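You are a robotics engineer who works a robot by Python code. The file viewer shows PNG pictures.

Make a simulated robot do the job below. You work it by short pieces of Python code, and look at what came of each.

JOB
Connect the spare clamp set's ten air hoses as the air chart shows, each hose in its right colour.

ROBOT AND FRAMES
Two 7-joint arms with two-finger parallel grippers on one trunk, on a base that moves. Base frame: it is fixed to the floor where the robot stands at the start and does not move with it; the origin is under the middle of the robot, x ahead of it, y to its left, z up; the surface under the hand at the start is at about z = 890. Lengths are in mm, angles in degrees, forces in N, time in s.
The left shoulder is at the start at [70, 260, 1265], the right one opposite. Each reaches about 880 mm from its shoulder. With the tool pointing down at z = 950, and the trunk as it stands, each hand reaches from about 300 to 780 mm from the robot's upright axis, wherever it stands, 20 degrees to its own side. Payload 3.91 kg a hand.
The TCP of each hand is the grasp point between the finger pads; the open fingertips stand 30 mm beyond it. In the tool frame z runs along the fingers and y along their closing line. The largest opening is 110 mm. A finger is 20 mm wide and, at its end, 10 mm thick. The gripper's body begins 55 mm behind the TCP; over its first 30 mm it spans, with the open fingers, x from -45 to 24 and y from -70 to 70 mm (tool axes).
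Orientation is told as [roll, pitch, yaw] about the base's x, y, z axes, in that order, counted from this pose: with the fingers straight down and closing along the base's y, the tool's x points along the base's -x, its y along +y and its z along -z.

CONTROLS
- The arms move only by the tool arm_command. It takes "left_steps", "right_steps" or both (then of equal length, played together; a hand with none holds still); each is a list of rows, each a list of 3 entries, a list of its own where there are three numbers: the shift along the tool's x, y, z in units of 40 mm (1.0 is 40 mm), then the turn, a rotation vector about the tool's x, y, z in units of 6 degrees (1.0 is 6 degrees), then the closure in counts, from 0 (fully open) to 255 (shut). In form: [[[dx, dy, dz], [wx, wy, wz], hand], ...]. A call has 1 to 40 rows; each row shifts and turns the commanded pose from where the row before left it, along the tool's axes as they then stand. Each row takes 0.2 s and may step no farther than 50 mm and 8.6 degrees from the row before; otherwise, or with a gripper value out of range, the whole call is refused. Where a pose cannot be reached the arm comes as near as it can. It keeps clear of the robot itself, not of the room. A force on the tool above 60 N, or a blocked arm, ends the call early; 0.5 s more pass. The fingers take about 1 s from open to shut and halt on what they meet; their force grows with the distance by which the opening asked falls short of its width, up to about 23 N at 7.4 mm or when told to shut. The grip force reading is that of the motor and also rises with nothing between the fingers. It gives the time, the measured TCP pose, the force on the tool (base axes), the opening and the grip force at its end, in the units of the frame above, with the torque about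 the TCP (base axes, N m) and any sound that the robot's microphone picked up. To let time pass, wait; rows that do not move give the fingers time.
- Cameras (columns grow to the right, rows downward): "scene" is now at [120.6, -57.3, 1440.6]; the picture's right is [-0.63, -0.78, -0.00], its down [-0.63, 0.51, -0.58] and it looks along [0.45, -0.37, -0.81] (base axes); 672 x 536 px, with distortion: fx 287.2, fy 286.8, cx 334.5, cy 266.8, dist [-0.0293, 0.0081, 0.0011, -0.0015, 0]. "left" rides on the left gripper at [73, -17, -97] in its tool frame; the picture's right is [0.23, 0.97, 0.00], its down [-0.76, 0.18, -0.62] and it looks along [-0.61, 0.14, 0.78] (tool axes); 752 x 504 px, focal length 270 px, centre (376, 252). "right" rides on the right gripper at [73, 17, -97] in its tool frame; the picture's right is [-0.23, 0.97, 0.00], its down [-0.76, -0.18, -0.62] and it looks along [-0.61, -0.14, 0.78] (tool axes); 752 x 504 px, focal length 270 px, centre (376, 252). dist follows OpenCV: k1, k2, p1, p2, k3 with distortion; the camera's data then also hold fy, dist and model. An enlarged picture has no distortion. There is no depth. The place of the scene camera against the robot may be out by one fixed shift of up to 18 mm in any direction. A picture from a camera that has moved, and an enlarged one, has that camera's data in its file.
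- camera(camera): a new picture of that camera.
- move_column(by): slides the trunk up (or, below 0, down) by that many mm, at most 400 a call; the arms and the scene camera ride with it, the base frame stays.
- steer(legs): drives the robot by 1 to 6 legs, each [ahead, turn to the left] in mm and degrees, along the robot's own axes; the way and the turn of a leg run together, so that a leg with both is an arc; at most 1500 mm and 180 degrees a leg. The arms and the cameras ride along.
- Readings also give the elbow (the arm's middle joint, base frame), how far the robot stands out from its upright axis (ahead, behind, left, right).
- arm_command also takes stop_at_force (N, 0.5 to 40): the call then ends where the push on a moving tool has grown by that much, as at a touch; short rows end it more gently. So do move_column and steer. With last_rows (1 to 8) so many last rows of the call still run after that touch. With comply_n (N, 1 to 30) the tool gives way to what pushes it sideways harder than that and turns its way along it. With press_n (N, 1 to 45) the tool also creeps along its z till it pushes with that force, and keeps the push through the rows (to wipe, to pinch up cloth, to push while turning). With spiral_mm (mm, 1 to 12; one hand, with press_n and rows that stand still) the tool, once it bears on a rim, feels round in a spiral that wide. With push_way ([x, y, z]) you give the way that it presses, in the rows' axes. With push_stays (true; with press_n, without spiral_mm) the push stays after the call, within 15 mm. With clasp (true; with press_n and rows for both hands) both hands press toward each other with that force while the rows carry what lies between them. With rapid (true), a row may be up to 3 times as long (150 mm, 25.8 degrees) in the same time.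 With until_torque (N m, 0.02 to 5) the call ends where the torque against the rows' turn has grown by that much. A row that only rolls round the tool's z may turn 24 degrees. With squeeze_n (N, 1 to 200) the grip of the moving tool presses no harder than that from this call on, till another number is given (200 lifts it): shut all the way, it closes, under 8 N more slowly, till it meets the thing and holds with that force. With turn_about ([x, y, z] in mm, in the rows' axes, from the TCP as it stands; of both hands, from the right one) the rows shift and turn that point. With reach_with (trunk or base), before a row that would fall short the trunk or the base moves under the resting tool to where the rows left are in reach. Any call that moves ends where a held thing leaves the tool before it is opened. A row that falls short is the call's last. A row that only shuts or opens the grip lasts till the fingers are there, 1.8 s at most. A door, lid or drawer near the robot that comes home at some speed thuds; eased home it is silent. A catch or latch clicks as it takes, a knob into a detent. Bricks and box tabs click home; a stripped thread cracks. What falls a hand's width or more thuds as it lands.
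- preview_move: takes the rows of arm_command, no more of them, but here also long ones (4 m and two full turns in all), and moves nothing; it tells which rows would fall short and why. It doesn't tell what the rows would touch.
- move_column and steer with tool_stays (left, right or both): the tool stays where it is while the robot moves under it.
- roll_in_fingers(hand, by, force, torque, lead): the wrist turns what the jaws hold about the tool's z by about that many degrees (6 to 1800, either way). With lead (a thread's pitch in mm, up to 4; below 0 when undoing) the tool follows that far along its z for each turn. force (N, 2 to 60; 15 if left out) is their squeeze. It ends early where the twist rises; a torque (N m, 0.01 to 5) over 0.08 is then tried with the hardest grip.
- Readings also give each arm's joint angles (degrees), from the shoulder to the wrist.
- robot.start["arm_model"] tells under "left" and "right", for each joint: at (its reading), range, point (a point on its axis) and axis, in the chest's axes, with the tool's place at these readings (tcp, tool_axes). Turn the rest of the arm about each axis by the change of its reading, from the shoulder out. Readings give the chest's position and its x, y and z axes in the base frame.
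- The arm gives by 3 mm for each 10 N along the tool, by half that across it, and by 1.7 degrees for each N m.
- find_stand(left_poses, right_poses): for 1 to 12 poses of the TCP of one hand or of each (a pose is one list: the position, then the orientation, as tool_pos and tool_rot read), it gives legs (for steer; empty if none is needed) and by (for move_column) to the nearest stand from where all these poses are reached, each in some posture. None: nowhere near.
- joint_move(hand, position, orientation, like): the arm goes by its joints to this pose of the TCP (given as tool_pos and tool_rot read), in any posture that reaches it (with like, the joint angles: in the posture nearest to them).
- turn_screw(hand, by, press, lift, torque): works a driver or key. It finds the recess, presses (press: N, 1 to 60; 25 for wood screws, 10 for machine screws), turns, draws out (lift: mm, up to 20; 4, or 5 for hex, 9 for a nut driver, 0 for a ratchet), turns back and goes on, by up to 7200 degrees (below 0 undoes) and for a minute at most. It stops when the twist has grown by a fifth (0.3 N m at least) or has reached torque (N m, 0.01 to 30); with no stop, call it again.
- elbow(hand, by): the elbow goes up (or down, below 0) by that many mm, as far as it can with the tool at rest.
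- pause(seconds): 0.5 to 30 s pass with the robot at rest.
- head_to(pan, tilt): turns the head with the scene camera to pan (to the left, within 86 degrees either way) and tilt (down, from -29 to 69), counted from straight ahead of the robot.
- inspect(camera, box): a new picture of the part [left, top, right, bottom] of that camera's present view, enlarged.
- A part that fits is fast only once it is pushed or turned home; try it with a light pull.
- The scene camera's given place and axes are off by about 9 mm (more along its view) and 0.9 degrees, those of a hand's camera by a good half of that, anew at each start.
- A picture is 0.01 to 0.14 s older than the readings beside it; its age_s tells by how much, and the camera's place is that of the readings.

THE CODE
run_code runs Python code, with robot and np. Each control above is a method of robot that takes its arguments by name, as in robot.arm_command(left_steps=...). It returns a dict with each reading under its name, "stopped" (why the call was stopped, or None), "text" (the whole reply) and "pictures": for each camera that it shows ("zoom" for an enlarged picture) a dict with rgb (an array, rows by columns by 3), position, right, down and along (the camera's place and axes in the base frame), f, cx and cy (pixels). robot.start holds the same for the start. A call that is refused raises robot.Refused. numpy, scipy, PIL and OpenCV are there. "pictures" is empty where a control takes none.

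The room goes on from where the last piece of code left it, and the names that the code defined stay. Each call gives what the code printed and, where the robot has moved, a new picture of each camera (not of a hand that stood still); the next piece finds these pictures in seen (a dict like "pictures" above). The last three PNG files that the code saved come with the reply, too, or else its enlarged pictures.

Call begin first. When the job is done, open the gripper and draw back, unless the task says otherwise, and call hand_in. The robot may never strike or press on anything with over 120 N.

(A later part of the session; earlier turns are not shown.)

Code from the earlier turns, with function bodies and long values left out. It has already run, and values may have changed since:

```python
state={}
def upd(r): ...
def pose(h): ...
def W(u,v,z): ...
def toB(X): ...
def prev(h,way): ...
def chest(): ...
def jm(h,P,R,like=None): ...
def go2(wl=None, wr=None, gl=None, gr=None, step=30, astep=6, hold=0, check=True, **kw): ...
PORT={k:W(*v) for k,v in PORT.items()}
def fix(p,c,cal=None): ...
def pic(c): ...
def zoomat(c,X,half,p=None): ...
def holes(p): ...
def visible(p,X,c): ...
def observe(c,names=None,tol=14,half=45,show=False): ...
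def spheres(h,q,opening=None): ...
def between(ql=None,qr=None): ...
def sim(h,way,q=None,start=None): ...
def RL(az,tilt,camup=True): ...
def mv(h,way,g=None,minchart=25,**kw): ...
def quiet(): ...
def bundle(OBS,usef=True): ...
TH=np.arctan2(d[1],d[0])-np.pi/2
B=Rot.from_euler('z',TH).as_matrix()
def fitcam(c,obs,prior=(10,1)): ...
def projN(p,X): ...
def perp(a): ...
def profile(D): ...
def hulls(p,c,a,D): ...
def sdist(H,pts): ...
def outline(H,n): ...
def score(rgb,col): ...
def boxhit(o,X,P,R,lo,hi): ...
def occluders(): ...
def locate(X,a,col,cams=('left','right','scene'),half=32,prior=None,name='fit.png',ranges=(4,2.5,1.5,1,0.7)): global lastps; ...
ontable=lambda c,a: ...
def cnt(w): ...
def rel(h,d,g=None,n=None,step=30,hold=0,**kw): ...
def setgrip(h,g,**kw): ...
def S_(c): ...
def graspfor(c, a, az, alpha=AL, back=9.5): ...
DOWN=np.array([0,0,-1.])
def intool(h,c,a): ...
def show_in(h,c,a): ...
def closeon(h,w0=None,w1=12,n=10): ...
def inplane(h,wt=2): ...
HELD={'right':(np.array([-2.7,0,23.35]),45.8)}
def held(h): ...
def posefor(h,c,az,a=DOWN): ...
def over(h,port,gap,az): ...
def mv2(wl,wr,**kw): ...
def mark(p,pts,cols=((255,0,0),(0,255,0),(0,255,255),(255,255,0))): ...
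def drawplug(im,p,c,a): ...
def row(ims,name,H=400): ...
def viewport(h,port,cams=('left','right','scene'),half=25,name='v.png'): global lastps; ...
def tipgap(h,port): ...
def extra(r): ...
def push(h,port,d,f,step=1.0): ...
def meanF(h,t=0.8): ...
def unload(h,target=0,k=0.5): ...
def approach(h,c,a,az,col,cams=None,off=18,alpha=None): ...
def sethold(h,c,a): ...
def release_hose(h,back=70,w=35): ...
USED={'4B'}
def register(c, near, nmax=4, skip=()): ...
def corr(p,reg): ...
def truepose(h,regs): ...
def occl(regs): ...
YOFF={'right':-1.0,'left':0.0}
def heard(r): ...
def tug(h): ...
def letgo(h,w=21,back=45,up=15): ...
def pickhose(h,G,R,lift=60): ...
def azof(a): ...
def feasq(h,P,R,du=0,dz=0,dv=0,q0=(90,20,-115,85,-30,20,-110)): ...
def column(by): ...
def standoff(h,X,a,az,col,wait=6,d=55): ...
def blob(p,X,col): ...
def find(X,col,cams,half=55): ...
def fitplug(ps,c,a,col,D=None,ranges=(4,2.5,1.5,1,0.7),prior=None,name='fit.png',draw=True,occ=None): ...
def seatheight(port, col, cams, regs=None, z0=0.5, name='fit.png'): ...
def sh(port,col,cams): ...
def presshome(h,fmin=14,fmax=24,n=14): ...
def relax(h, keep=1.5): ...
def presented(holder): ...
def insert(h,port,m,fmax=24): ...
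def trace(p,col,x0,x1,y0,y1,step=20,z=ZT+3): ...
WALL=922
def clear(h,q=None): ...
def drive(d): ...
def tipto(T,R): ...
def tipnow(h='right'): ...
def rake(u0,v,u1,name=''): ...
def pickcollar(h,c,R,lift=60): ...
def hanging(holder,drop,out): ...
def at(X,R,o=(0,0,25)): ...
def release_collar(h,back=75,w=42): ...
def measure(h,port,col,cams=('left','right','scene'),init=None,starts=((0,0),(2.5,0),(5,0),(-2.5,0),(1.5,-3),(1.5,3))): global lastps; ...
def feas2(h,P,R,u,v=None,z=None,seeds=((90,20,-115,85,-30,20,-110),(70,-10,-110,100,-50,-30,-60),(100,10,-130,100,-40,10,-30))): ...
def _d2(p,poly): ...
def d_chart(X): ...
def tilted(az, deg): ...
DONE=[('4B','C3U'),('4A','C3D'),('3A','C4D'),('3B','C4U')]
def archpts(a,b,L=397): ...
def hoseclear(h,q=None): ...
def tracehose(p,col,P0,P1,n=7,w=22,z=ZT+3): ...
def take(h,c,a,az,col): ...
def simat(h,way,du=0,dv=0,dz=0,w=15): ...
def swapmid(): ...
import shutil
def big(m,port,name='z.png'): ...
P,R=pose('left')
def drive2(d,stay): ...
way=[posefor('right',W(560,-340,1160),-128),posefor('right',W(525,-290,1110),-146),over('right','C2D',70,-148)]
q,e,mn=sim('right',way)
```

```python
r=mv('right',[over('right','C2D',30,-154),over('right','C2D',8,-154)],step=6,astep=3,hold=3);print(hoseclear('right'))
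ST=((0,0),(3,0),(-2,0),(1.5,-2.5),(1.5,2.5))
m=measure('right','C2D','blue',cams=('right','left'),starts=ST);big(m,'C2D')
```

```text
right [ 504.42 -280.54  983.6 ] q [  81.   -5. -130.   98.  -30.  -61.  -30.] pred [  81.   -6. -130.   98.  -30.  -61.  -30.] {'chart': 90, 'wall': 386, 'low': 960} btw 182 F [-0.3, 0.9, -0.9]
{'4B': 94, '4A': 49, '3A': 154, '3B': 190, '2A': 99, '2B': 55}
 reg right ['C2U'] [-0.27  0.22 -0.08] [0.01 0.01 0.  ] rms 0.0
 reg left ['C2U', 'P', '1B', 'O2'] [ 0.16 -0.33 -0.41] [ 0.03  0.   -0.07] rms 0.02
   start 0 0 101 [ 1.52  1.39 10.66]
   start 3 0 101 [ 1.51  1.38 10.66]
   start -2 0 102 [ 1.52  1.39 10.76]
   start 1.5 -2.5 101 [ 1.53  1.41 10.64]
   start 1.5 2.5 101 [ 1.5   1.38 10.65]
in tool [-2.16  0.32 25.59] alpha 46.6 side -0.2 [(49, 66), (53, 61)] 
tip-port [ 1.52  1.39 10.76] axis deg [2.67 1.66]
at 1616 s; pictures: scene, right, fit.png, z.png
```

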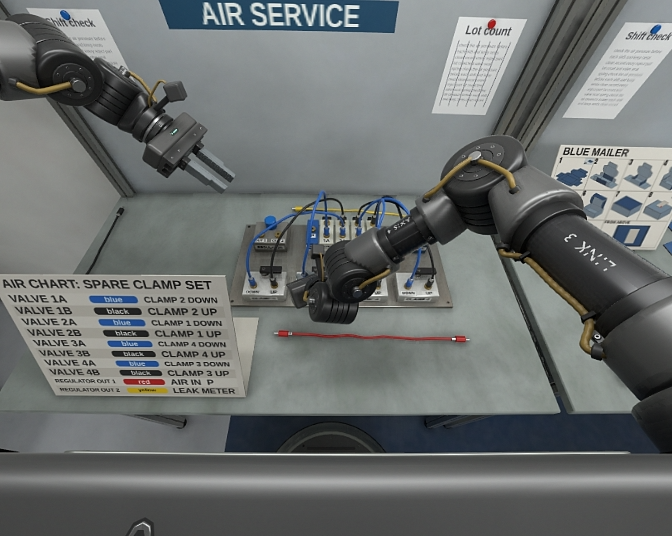

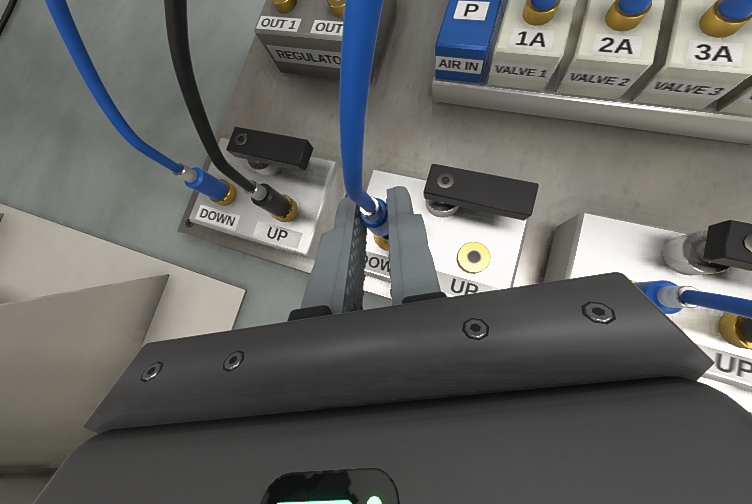

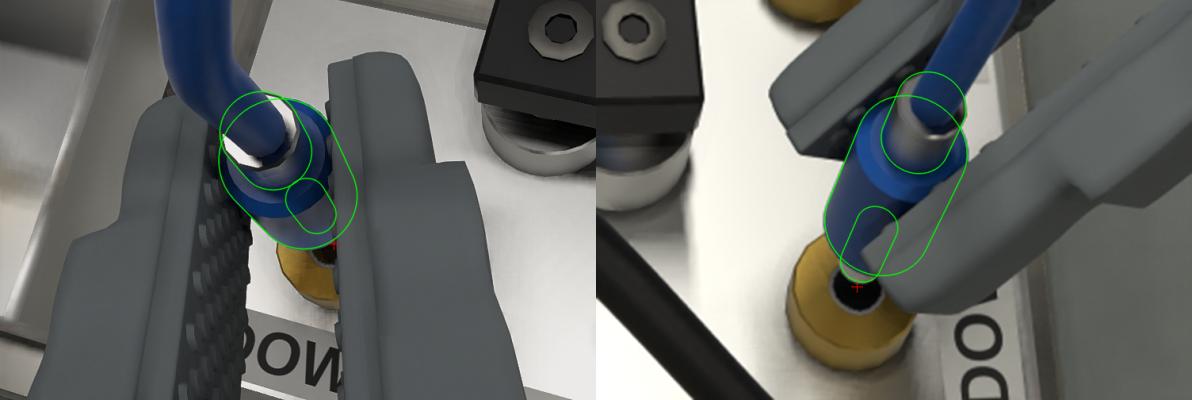

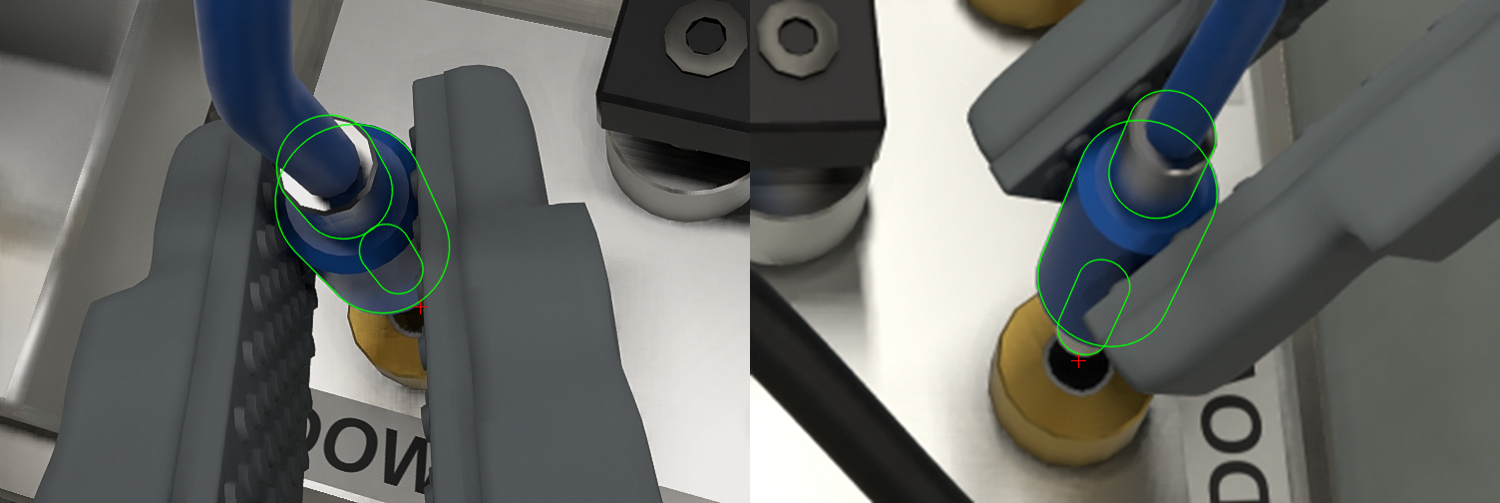

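```python
HELD['right']=(m['o'],m['al'])
r=mv('right',[over('right','C2D',6,-154)],step=4,astep=2,hold=3)
m=measure('right','C2D','blue',cams=('right','left'),starts=ST[:3])
if np.linalg.norm((m['tip']-PORT['C2D'])[:2])<2 and np.degrees(np.arccos(-m['a'][2]))<2:
    ok=insert('right','C2D',m);print(ok)
```

```text
right [ 503.78 -279.18  981.1 ] q [  80.   -5. -127.   97.  -34.  -58.  -29.] pred [  80.   -5. -127.   97.  -34.  -58.  -29.] {'chart': 90, 'wall': 387, 'low': 956} btw 178 F [0.6, 0.4, -0.4]
 reg right ['C2U'] [-1.31 -0.25 -0.17] [ 0.01  0.03 -0.01] rms 0.01
 reg left ['C2U', 'P', '1B', 'O2'] [ 0.13 -0.32 -0.38] [ 0.03  0.   -0.07] rms 0.02
   start 0 0 79 [-0.39  0.38  5.82]
   start 3 0 74 [-0.37  0.1   4.77]
   start -2 0 79 [-0.38  0.38  5.84]
in tool [-2.51  1.82 27.28] alpha 46.1 side -0.4 [(38, 54), (41, 49)] 
tip-port [-0.39  0.38  5.82] axis deg [0.44 0.56]
  depth:force ['1.6:0.8', '3.2:3.2', '5.5:3.6', '7.8:6.3', '7.3:9.6', '10.8:8.4 snap', '13.5:9.5', '13.6:15.3']
  rest [ 0.19 -0.2   0.77]
True
at 1634 s; pictures: scene, right, fit.png
```

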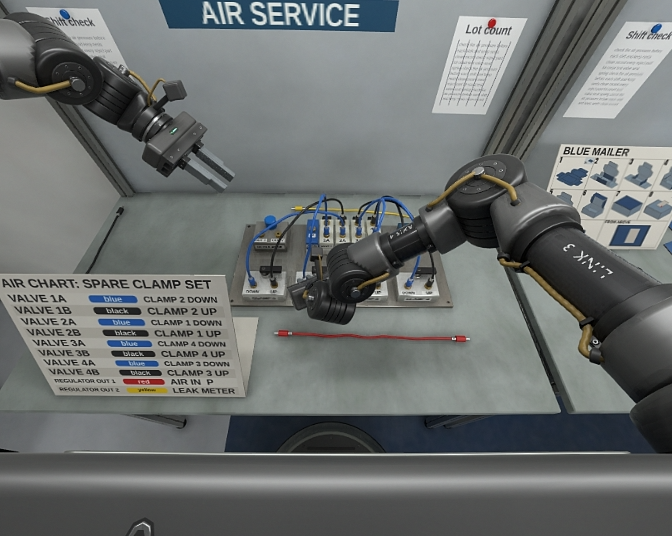

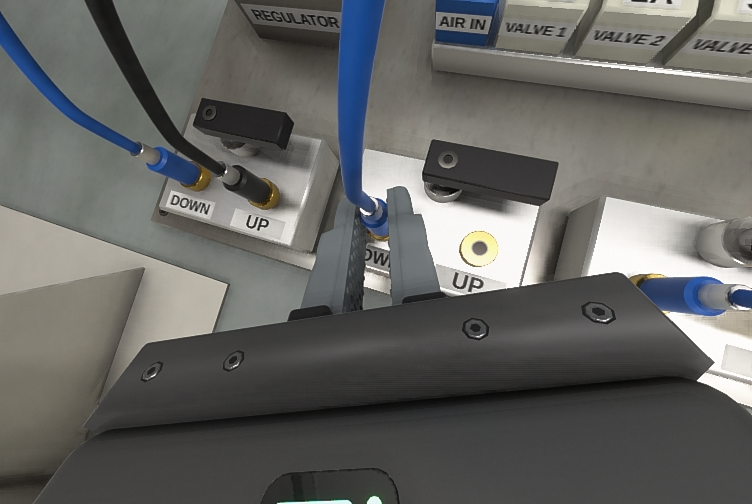

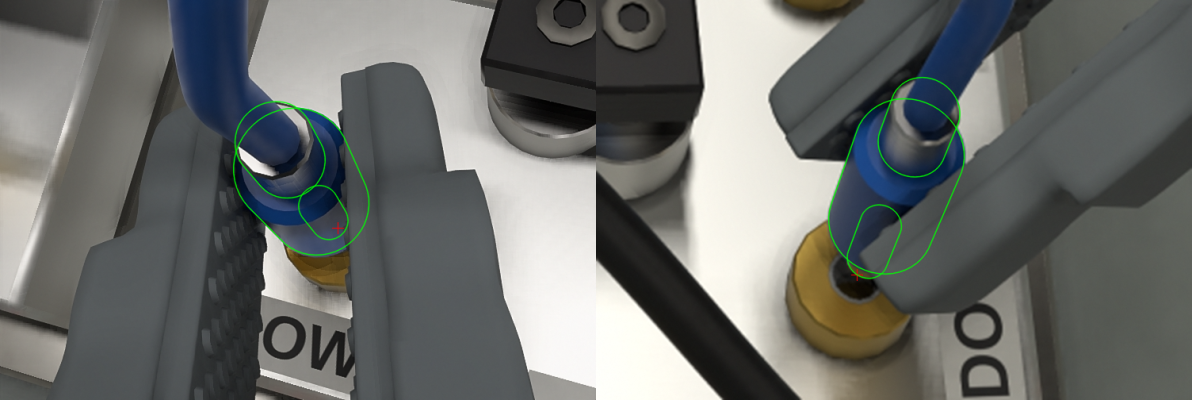

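```python
r=letgo('right',w=21,up=10);USED.add('C2D');DONE.append(('1A','C2D'));YOFF['left']=0.0
P,R=pose('right')
r=mv('right',[(P+W(-15,-8,70),R)],step=15,hold=1)
print('C2D',sh('C2D','blue',('right','left')));shutil.copy('fit.png','fit1.png')
print('1A',sh('1A','blue',('left','scene')))
```

```text
right w 21.6 []
right [ 461.15 -301.42 1075.3 ] q [  83.   -4. -109.  116.  -80.  -61.    6.] pred [  79.   -2. -105.  115.  -84.  -62.    4.] {'chart': 93, 'wall': 419, 'low': 1050} btw 194 F [-1.1, -0.4, 0.7]
C2D (np.float64(0.15), [(57, 65), (74, 90)])
1A (np.float64(0.01), [(77, 89), (0, 87)])
at 1641 s; pictures: scene, right, fit1.png, fit.png
```

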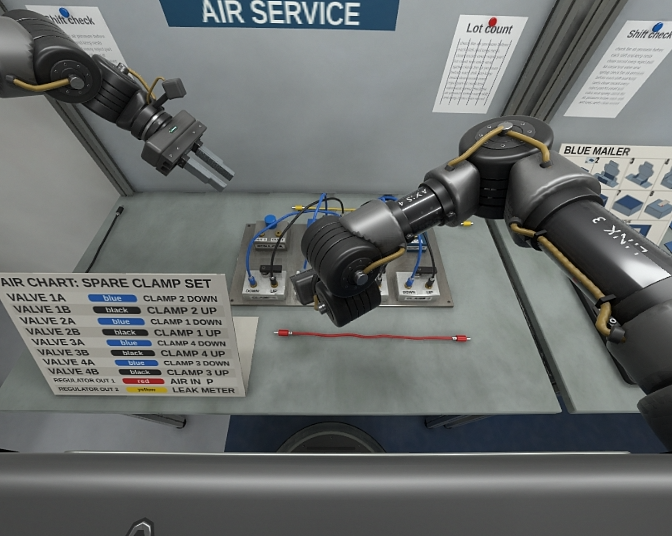

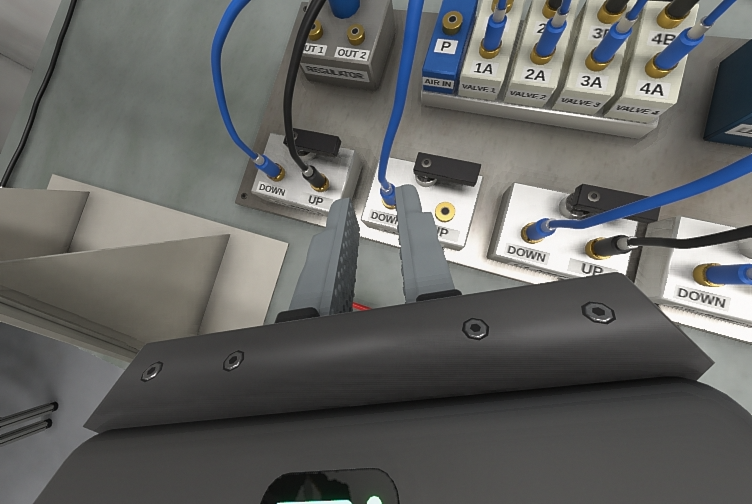

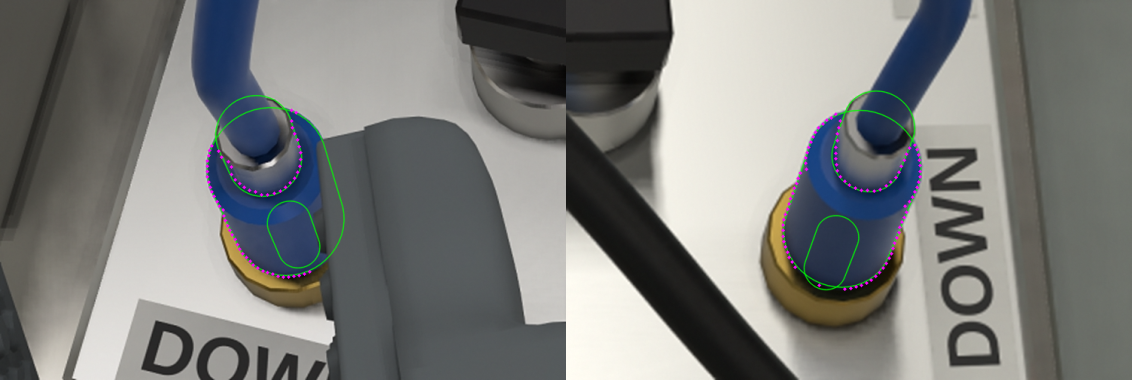

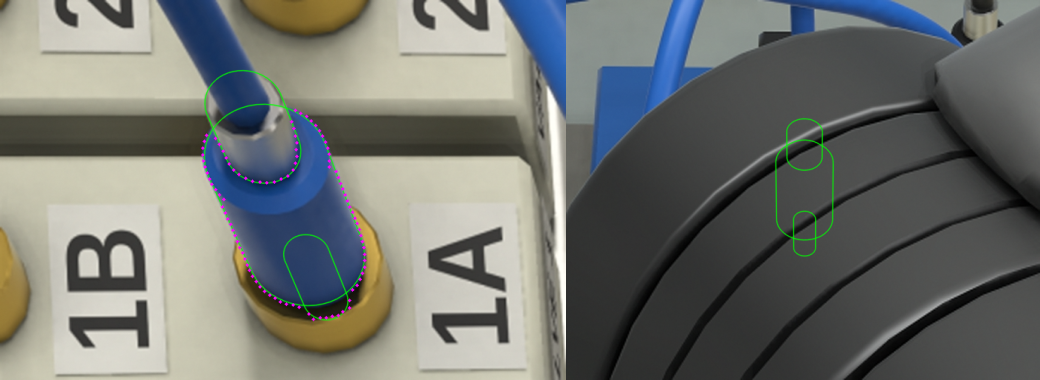

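```python
r=mv('right',[(W(465,-330,1190),RL(-138,48)),(W(440,-440,1255),RL(-108,50))],g=cnt(42),hold=1)
r=drive(168)
way=[(W(660,100,1290),RL(110,25)),(W(600,330,1200),RL(150,8)),(W(590,360,1060),RL(178,0)),(W(590,360,975),RL(178,0))]
print(sim('left',way),sim('left',way+[(W(590,360,910),RL(178,0))]),prev('left',way+[(W(590,360,910),RL(178,0))]))
```

```text
right [ 437.24 -440.78 1253.2 ] q [ 93.  48. -88. 137. -43. -10. -76.] pred [ 89.  48. -81. 136. -48.  -8. -75.] {'chart': 258, 'wall': 428, 'low': 1230} btw 300 F [0.7, 0.2, 0.2]
stand [ 174.84 -348.47 1401.9 ] heading -0.15393965978928392 min clear 72 None []
(array([  91.,   65., -143.,   60.,  -42.,   24.,  -87.]), np.float64(0.0), {'chart': 103, 'wall': 91, 'low': 944, 'other': 325}) (array([  76.,   60., -140.,   50.,  -32.,   28.,  -82.]), np.float64(0.0), {'chart': 69, 'wall': 91, 'low': 879, 'other': 325}) every row is in reach
at 1645 s; pictures: scene, right, left
```

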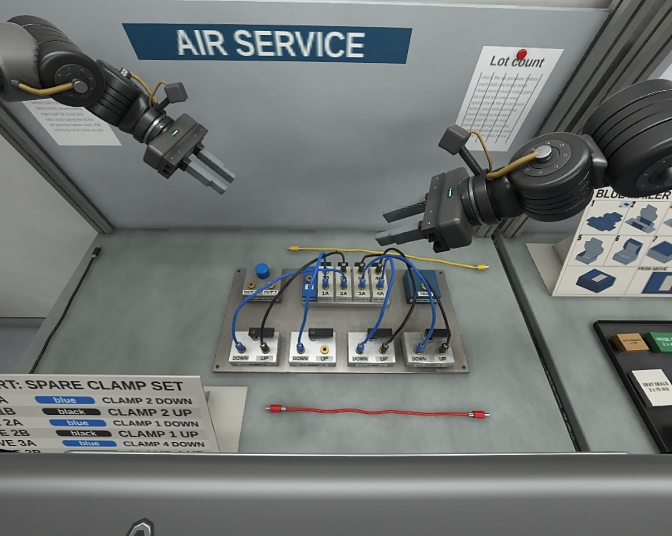

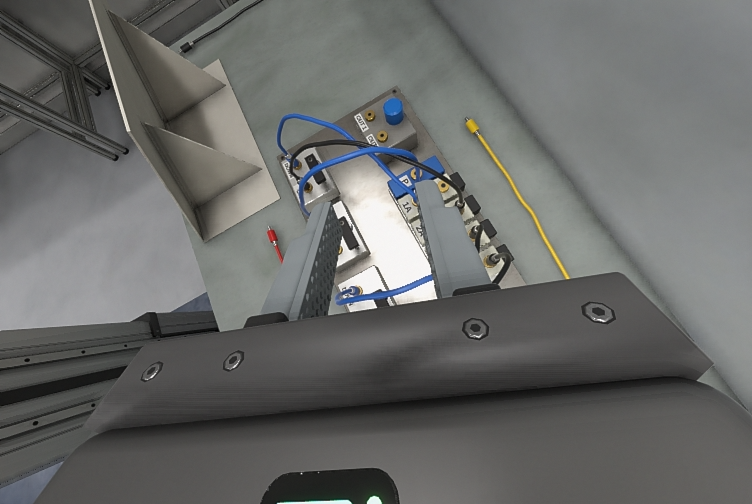

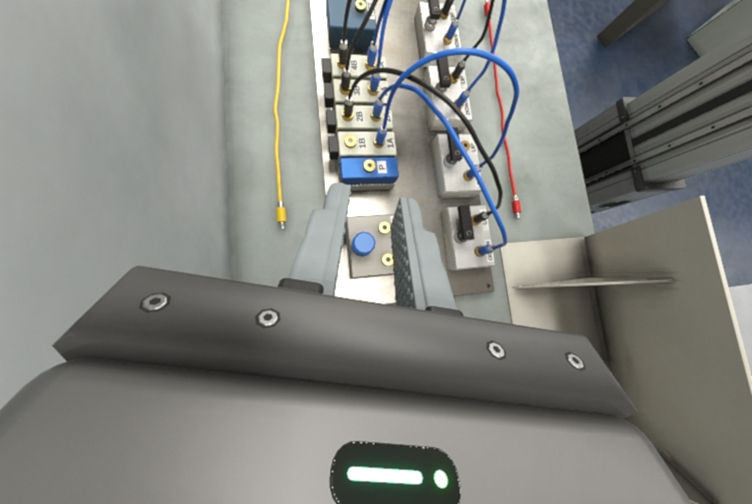

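```python
r=mv('left',way,g=cnt(25),step=25,hold=2)
z=zoomat('left',W(620,360,882),110);z2=zoomat('scene',W(607,360,882),240)
for p in(z,z2):print(np.round([toB(x) for x in tracehose(p,'black',W(570,360,882),W(670,360,882),n=6,w=22)]))
row([z['rgb'],z2['rgb']],'z.png')
```

```text
left [586.98 361.24 976.7 ] q [  84.   68. -124.   58.  -54.   18.  -96.] pred [  91.   65. -143.   60.  -42.   24.  -87.] {'chart': 107, 'wall': 232, 'low': 946} btw 404 F [0.4, -0.3, 0.9]
[[570. 358. 882.]
 [590. 356. 882.]
 [610. 356. 882.]
 [630. 356. 882.]
 [650. 358. 882.]
 [670. 360. 882.]]
[[570. 354. 882.]
 [590. 353. 882.]
 [610. 352. 882.]
 [630. 354. 882.]
 [650. 356. 882.]
 [670. 358. 882.]]
at 1652 s; pictures: scene, left, z.png
```

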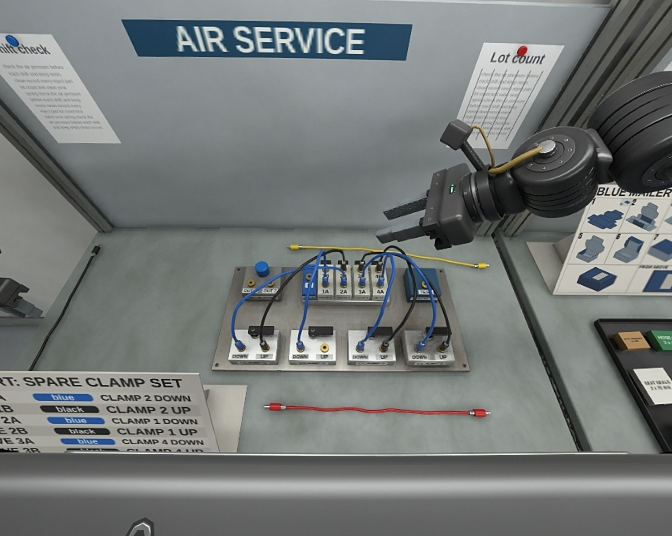

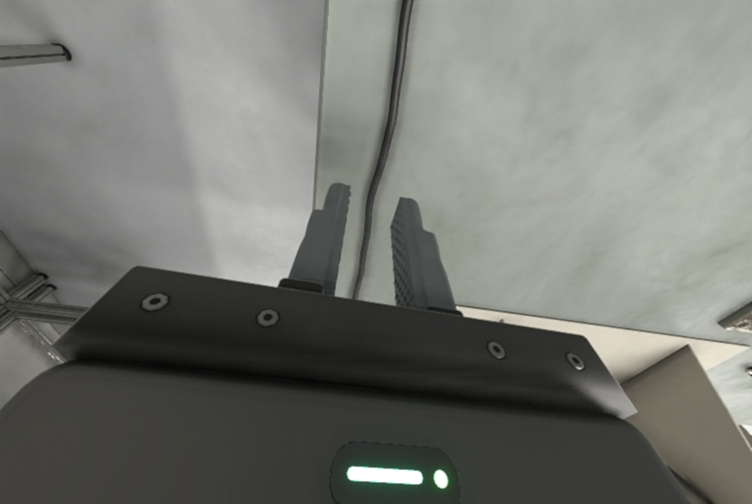

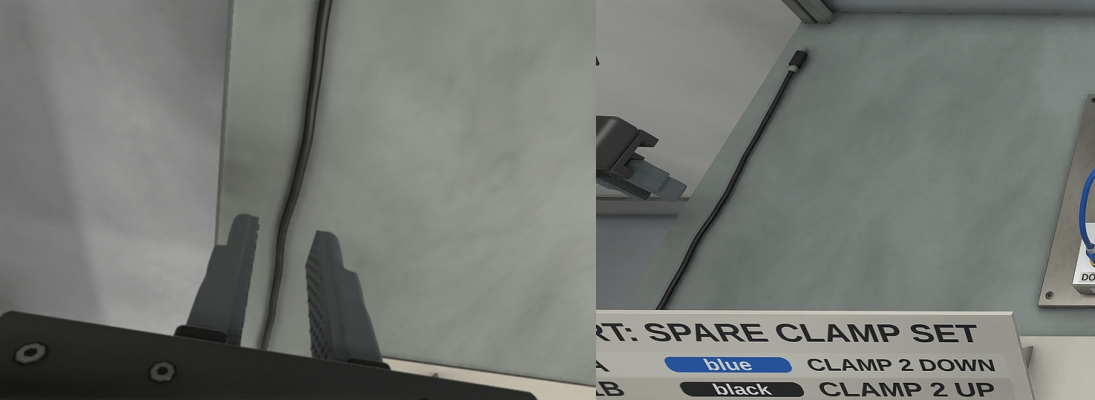

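```python
ok=pickhose('left',W(592,356,882),RL(178,0));print(ok)
if ok:
    r=mv('left',[(W(610,350,1080),RL(178,0)),(W(650,280,1270),RL(165,5)),(W(660,80,1370),RL(130,12)),at(W(630,-170,1385),RL(95,15))],step=15,astep=3,hold=2)
    r=mv('right',[(W(600,-440,1250),RL(-105,50))],g=cnt(42),hold=1)
    upd(robot.pause(seconds=30));print(state['left_gripper_width'])
```

```text
STOPPED stopped in row 8 (left hand): the force on the tool changed by as much as was asked; the commanded pose now lies on the row's line, as far along as the tool got
touch z 909.3 [-0.1, -0.7, 0.3]
w 5.2
w 5.2 []
True
left [ 630.28 -162.74 1406.5 ] q [ 142.   34. -114.  111.  -62.   43.  -90.] pred [ 141.   34. -111.  111.  -65.   43.  -91.] {'chart': 240, 'wall': 220, 'low': 1338} btw 256 F [-0.2, -0.1, 0.4]
right [ 599.28 -440.58 1249.5 ] q [ 93.  48. -88. 136. -43.  -7. -78.] pred [ 93.  48. -88. 136. -43.  -6. -78.] {'chart': 294, 'wall': 264, 'low': 1226} btw 257 F [-0.6, -0.2, 0.0]
5.2
at 1703 s; pictures: scene, right, left
```

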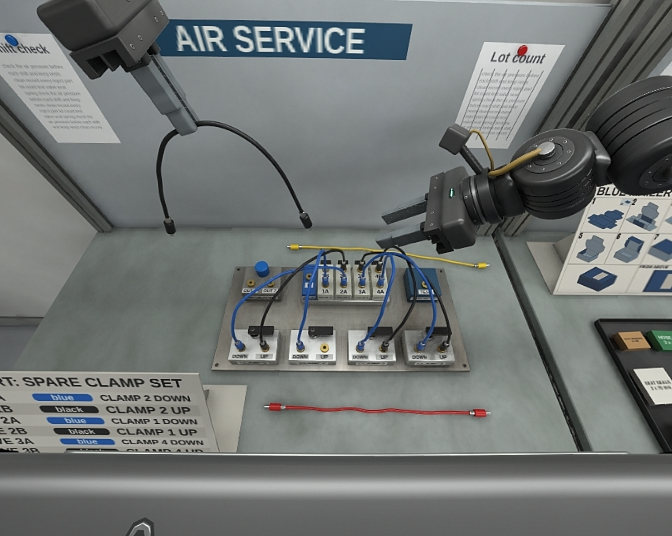

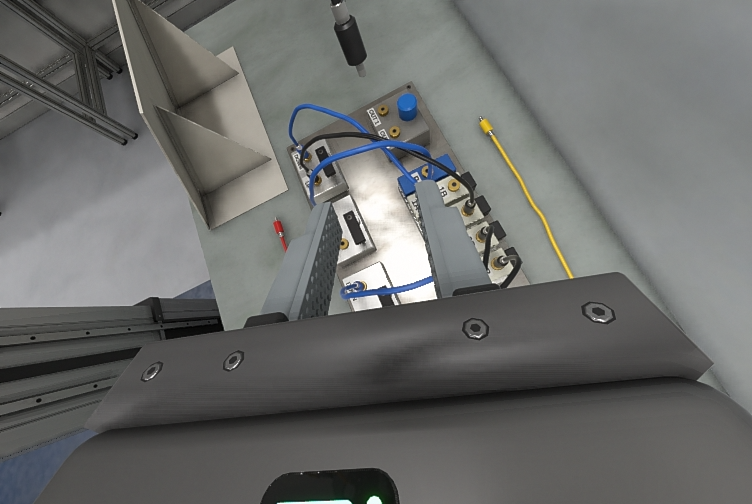

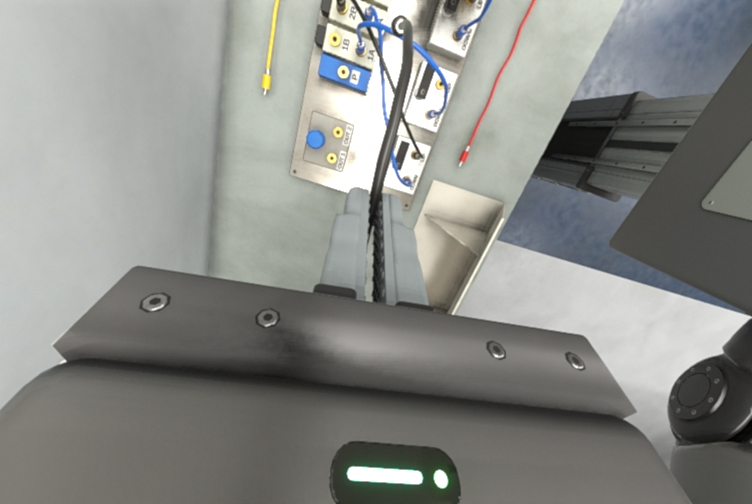

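```python
upd(robot.pause(seconds=10))
X=find(W(633,-296,1218),'black',('right','scene'),half=40)+[0,0,4]
a0=W(0,-0.28,-0.96);a0/=np.linalg.norm(a0)
c_,a_,inl=locate(X,a0,'black',cams=('right','scene'),ranges=(7,4,2.5,1.5,1,0.7));print(toB(c_),toB(a_),inl);shutil.copy('fit.png','fit1.png')
c_,a_=standoff('right',c_,a_,-105,'black',wait=5)
```

```text
blob [ 634.52 -298.87 1213.01] [1.6 1.6]
[ 635.45 -297.45 1217.45] [ 0.03 -0.27 -0.96] [(82, 83), (56, 85)]
right [ 616.66 -360.04 1248.3 ] q [105.  22. -92. 126. -60.  -7. -60.] pred [106.  22. -92. 126. -60.  -7. -61.] {'chart': 242, 'wall': 249, 'low': 1219} btw 145 F [0.3, -0.5, 0.2]
[ 636.42 -297.34 1215.49] [ 0.03 -0.27 -0.96] [(65, 87), (75, 85)]
at 1720 s; pictures: scene, right, fit1.png, fit.png
```

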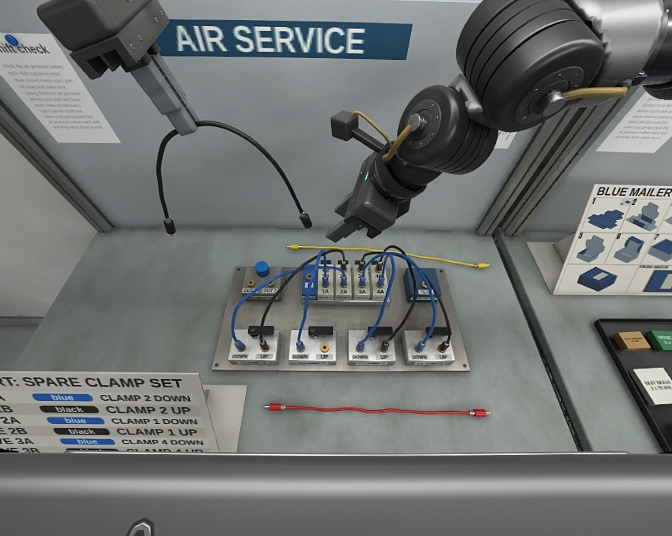

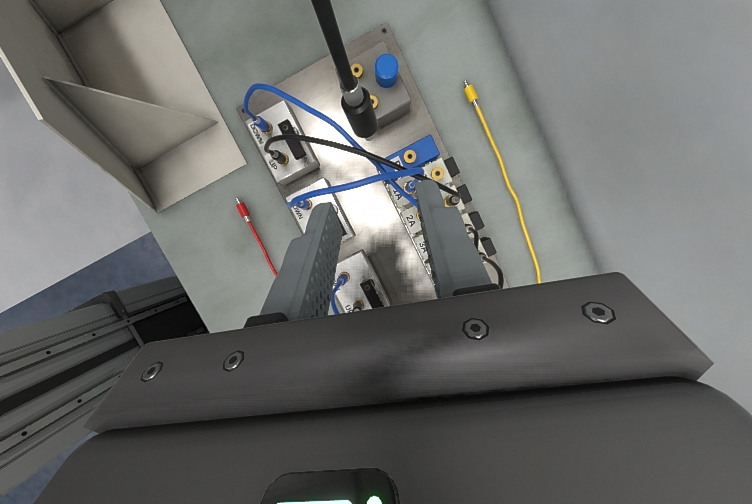

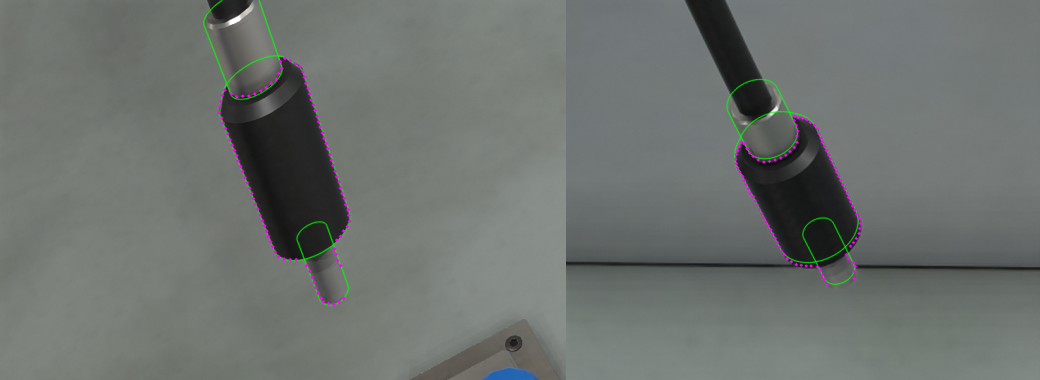

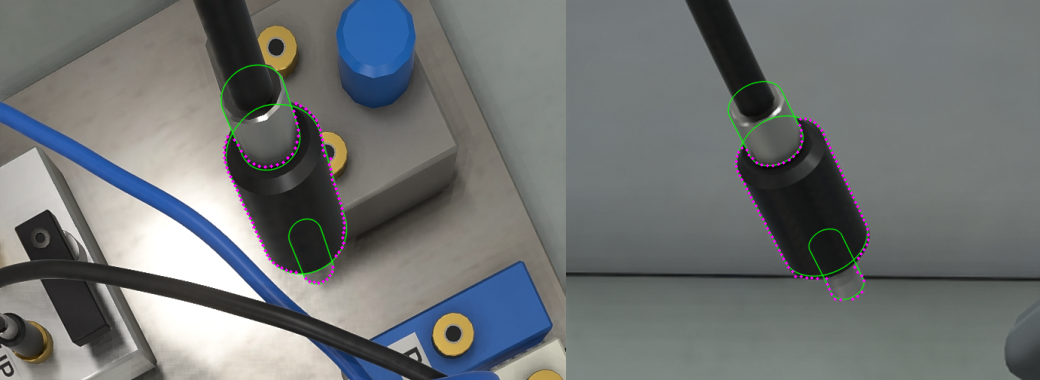

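```python
ok=take('right',c_,a_,-105,'black');print(ok,HELD['right'],between())
```

```text
[ 636.12 -296.21 1215.01] [ 0.03 -0.27 -0.96] [(82, 96), (3, 3)]
in tool [-3.16 -2.37 24.26] alpha 46.1 side 0.5
held (array([-3.16,  0.  , 24.26]), 46.14979242766636)
right w 13.5 gf 23.1
True (array([-3.16,  0.  , 24.26]), 46.14979242766636) 90
at 1727 s; pictures: scene, right, fit.png
```

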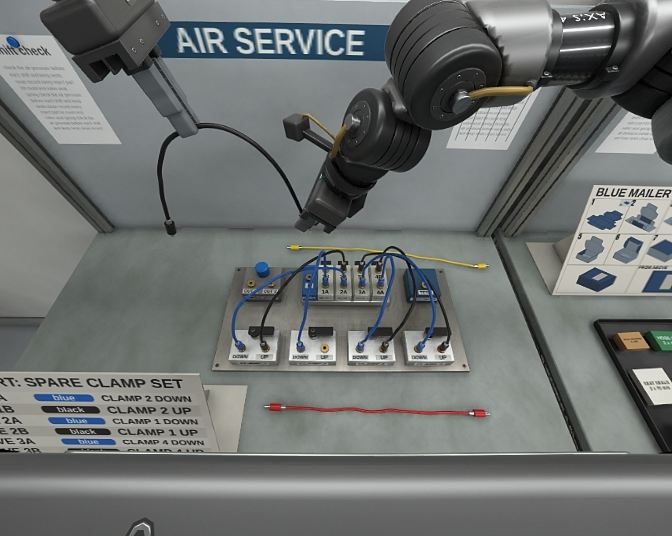

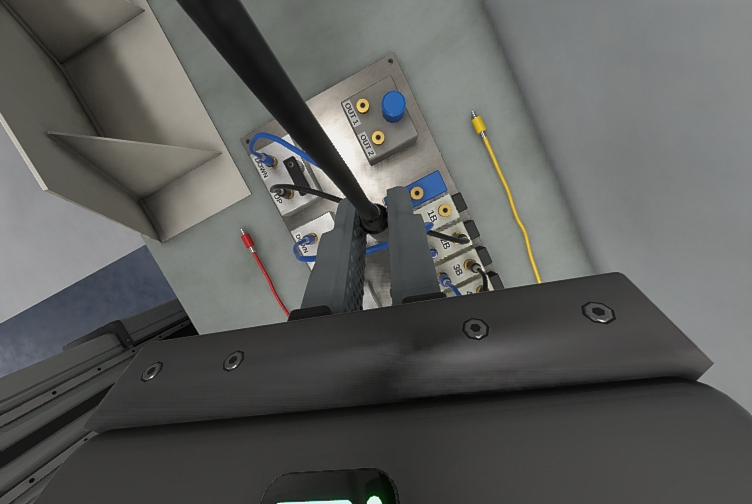

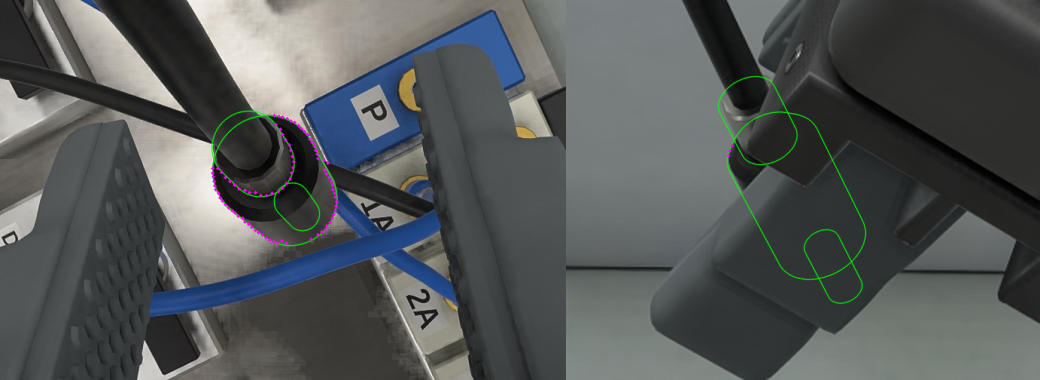

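```python
r=swapmid()
if r and not r['stopped']:
    r=release_hose('left')
    r=mv('left',[(W(722,-220,1245),RL(88,52))],g=cnt(42),hold=1)
    upd(robot.pause(seconds=30))
    X=find(W(718,-325,1195),'black',('left','scene'),half=40)+[0,0,4]
    c_,a_=standoff('left',X,DOWN,80,'black',wait=8)
```

```text
left [ 709.76 -286.72 1416.2 ] q [ 96.  46. -94. 107.   1.  27. -86.] {'chart': 194, 'wall': 142, 'low': 1338} F [0.2, -1.2, -0.4] w 5.2
right [ 611.27 -391.02 1540.9 ] q [135.  23. -85.  92. -70.  51. -57.] {'chart': 450, 'wall': 226, 'low': 1338} F [-0.5, 0.1, 0.1] w 13.5
btw 134
left [ 725.07 -217.93 1243.9 ] q [ 105.   42. -112.  100.  -26.   32. -106.] pred [ 105.   42. -112.  101.  -26.   32. -105.] {'chart': 212, 'wall': 120, 'low': 1222} btw 242 F [1.1, -0.4, -0.6]
blob [ 717.88 -340.43 1191.22] [0.2 0.2]
left [ 729.39 -273.78 1224.8 ] q [ 106.   30. -115.   94.  -28.   36. -108.] pred [ 105.   30. -114.   93.  -29.   35. -109.] {'chart': 212, 'wall': 105, 'low': 1200} btw 211 F [0.1, -0.1, -0.6]
[ 718.78 -340.41 1195.97] [ 0.02 -0.01 -1.  ] [(72, 87), (74, 85)]
at 1781 s; pictures: scene, right, left, fit.png
```

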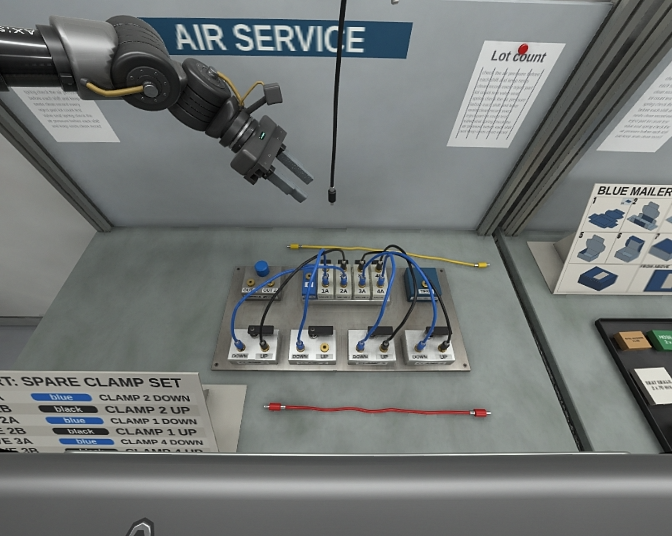

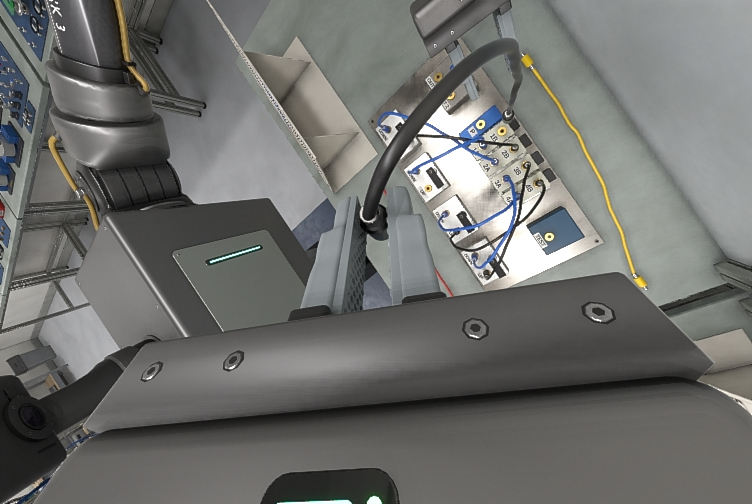

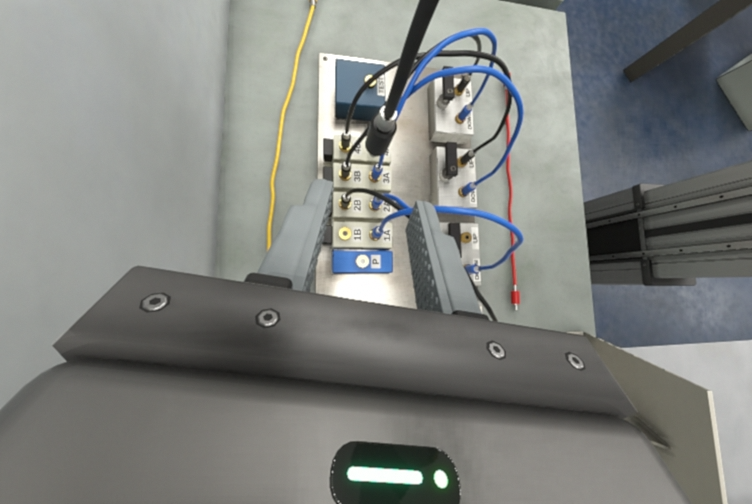

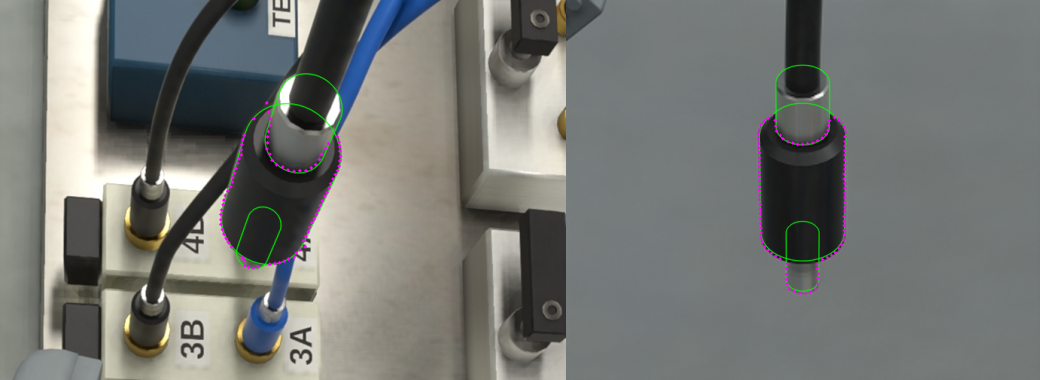

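```python
ok=take('left',c_,a_,80,'black');print(ok,HELD['left'])
for az in(55,62,70,78):
    q,e,mn=sim('left',[posefor('left',W(735,-305,1080),az),over('left','1B',-12,az)]);print(az,q,e,mn,hoseclear('left',q))
```

```text
[ 719.41 -340.43 1195.7 ] [ 0.03 -0.   -1.  ] [(79, 98), (49, 52)]
in tool [-2.29  0.56 23.76] alpha 46.0 side -0.6
held (array([-2.29,  0.  , 23.76]), 45.975734989015216)
left w 13.8 gf 23.2
True (array([-2.29,  0.  , 23.76]), 45.975734989015216)
55 [  81.    5. -133.   50.  -19.   58. -139.] 0.0 {'chart': 131, 'wall': 52, 'low': 954, 'other': 220} {'4B': 123, '4A': 137, '3A': 97, '3B': 78, '2A': 60, '2B': 35, '1A': 34}
62 [  81.    9. -129.   58.  -19.   50. -134.] 0.0 {'chart': 132, 'wall': 68, 'low': 954, 'other': 220} {'4B': 119, '4A': 129, '3A': 89, '3B': 73, '2A': 49, '2B': 30, '1A': 22}
70 [  80.   14. -125.   65.  -18.   41. -129.] 0.0 {'chart': 131, 'wall': 81, 'low': 954, 'other': 220} {'4B': 124, '4A': 135, '3A': 92, '3B': 79, '2A': 50, '2B': 36, '1A': 23}
78 [  80.   17. -122.   72.  -16.   31. -124.] 0.0 {'chart': 130, 'wall': 93, 'low': 954, 'other': 219} {'4B': 113, '4A': 123, '3A': 79, '3B': 68, '2A': 39, '2B': 24, '1A': 21}
at 1791 s; pictures: scene, left, fit.png
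```

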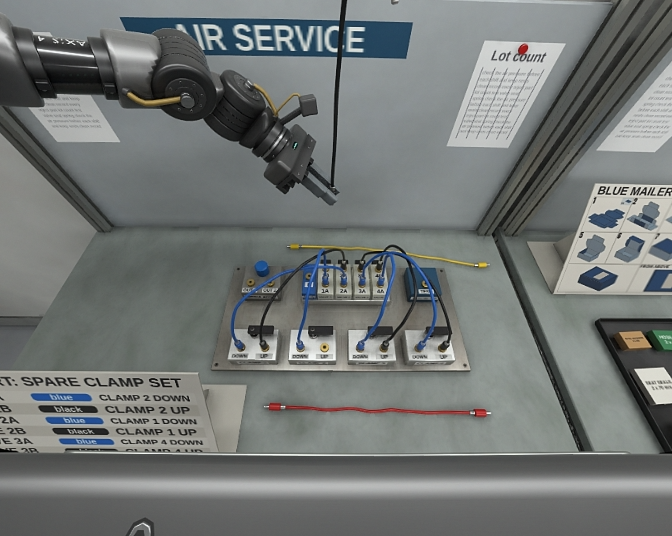

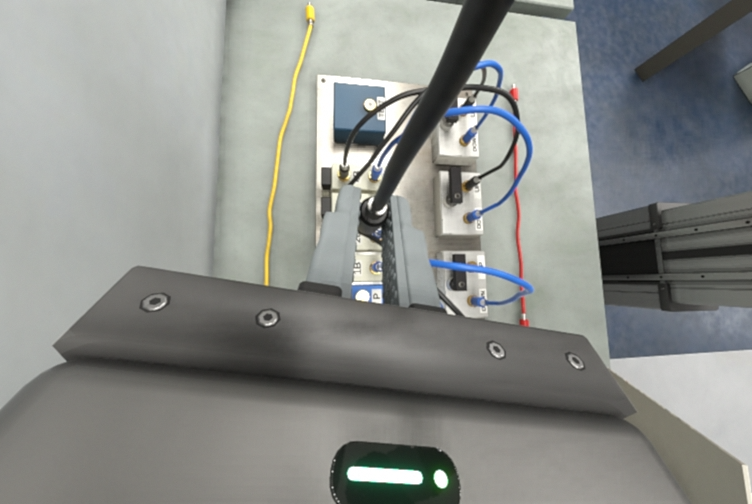

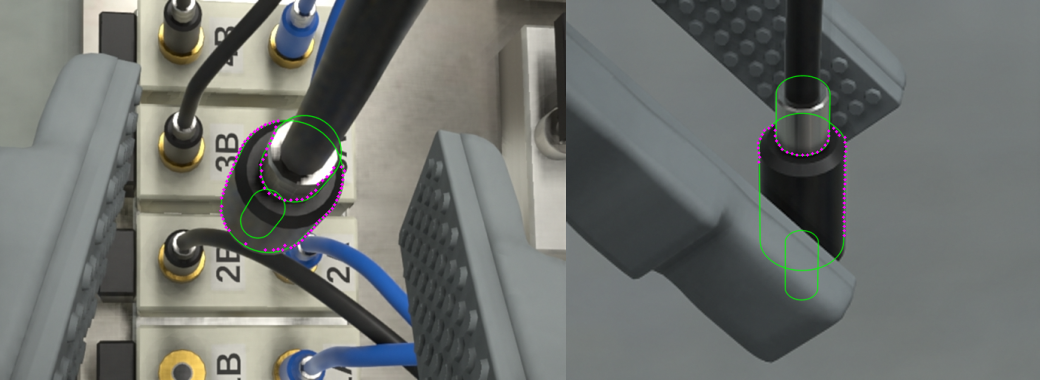

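```python
wl=[posefor('left',W(728,-315,1150),72),posefor('left',W(734,-310,1080),65),posefor('left',W(730,-316,1020),65)]
wr=[posefor('right',W(615,-395,1400),-113,tilted(35,14)),posefor('right',W(630,-415,1300),-108),posefor('right',W(640,-430,1240),-106)]
r=mv2(wl,wr,step=12,astep=3,hold=1)
r=mv2([over('left','1B',8,65)],[posefor('right',W(640,-440,1205),-106)],step=6,astep=3,hold=3)
print(hoseclear('left'),hoseclear('right'))
m=measure('left','1B','black',starts=ST);big(m,'1B')
```

```text
left [ 735.1  -303.76 1038.2 ] q [  87.   15. -126.   68.  -21.   46. -130.] {'chart': 159, 'wall': 80, 'low': 1013} F [-0.2, -0.2, 0.0] w 13.8
right [ 636.89 -444.78 1261.2 ] q [ 98.  46. -89. 129. -46.  -1. -78.] {'chart': 331, 'wall': 226, 'low': 1235} F [0.1, 0.2, -0.1] w 13.5
btw 159
left [ 730.45 -311.38  999.1 ] q [  82.   12. -127.   63.  -19.   46. -132.] {'chart': 146, 'wall': 83, 'low': 975} F [0.4, 0.2, 0.2] w 13.8
right [ 635.46 -454.58 1222.2 ] q [ 92.  47. -92. 128. -43.  -4. -84.] {'chart': 331, 'wall': 225, 'low': 1199} F [0.1, 0.8, 0.4] w 13.5
btw 159
{'4B': 121, '4A': 133, '3A': 92, '3B': 75, '2A': 51, '2B': 31, '1A': 24} {'4B': 80, '4A': 65, '3A': 81, '3B': 115, '2A': 168, '2B': 163, '1A': 138}
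 reg left [] [0. 0. 0.] [0. 0. 0.] rms -1
 reg right ['O2', 'O1', 'C2U'] [ 0.84 -1.24  0.71] [-0.05 -0.06 -0.03] rms 0.01
 reg scene ['O1', 'C2U'] [-0.08 -0.05 -0.01] [-0.    0.01 -0.  ] rms 0.0
   start 0 0 92 [0.51 1.43 8.46]
   start 3 0 78 [0.67 1.11 7.6 ]
   start -2 0 100 [0.3  1.33 8.93]
   start 1.5 -2.5 88 [0.55 1.23 7.94]
   start 1.5 2.5 89 [0.71 1.32 7.74]
in tool [-1.92 -0.67 22.99] alpha 46.2 side 0.9 [(29, 70), (34, 68), (37, 49)] 
tip-port [0.3  1.33 8.93] axis deg [-0.7   0.93]
at 1805 s; pictures: scene, right, left, fit.png
```

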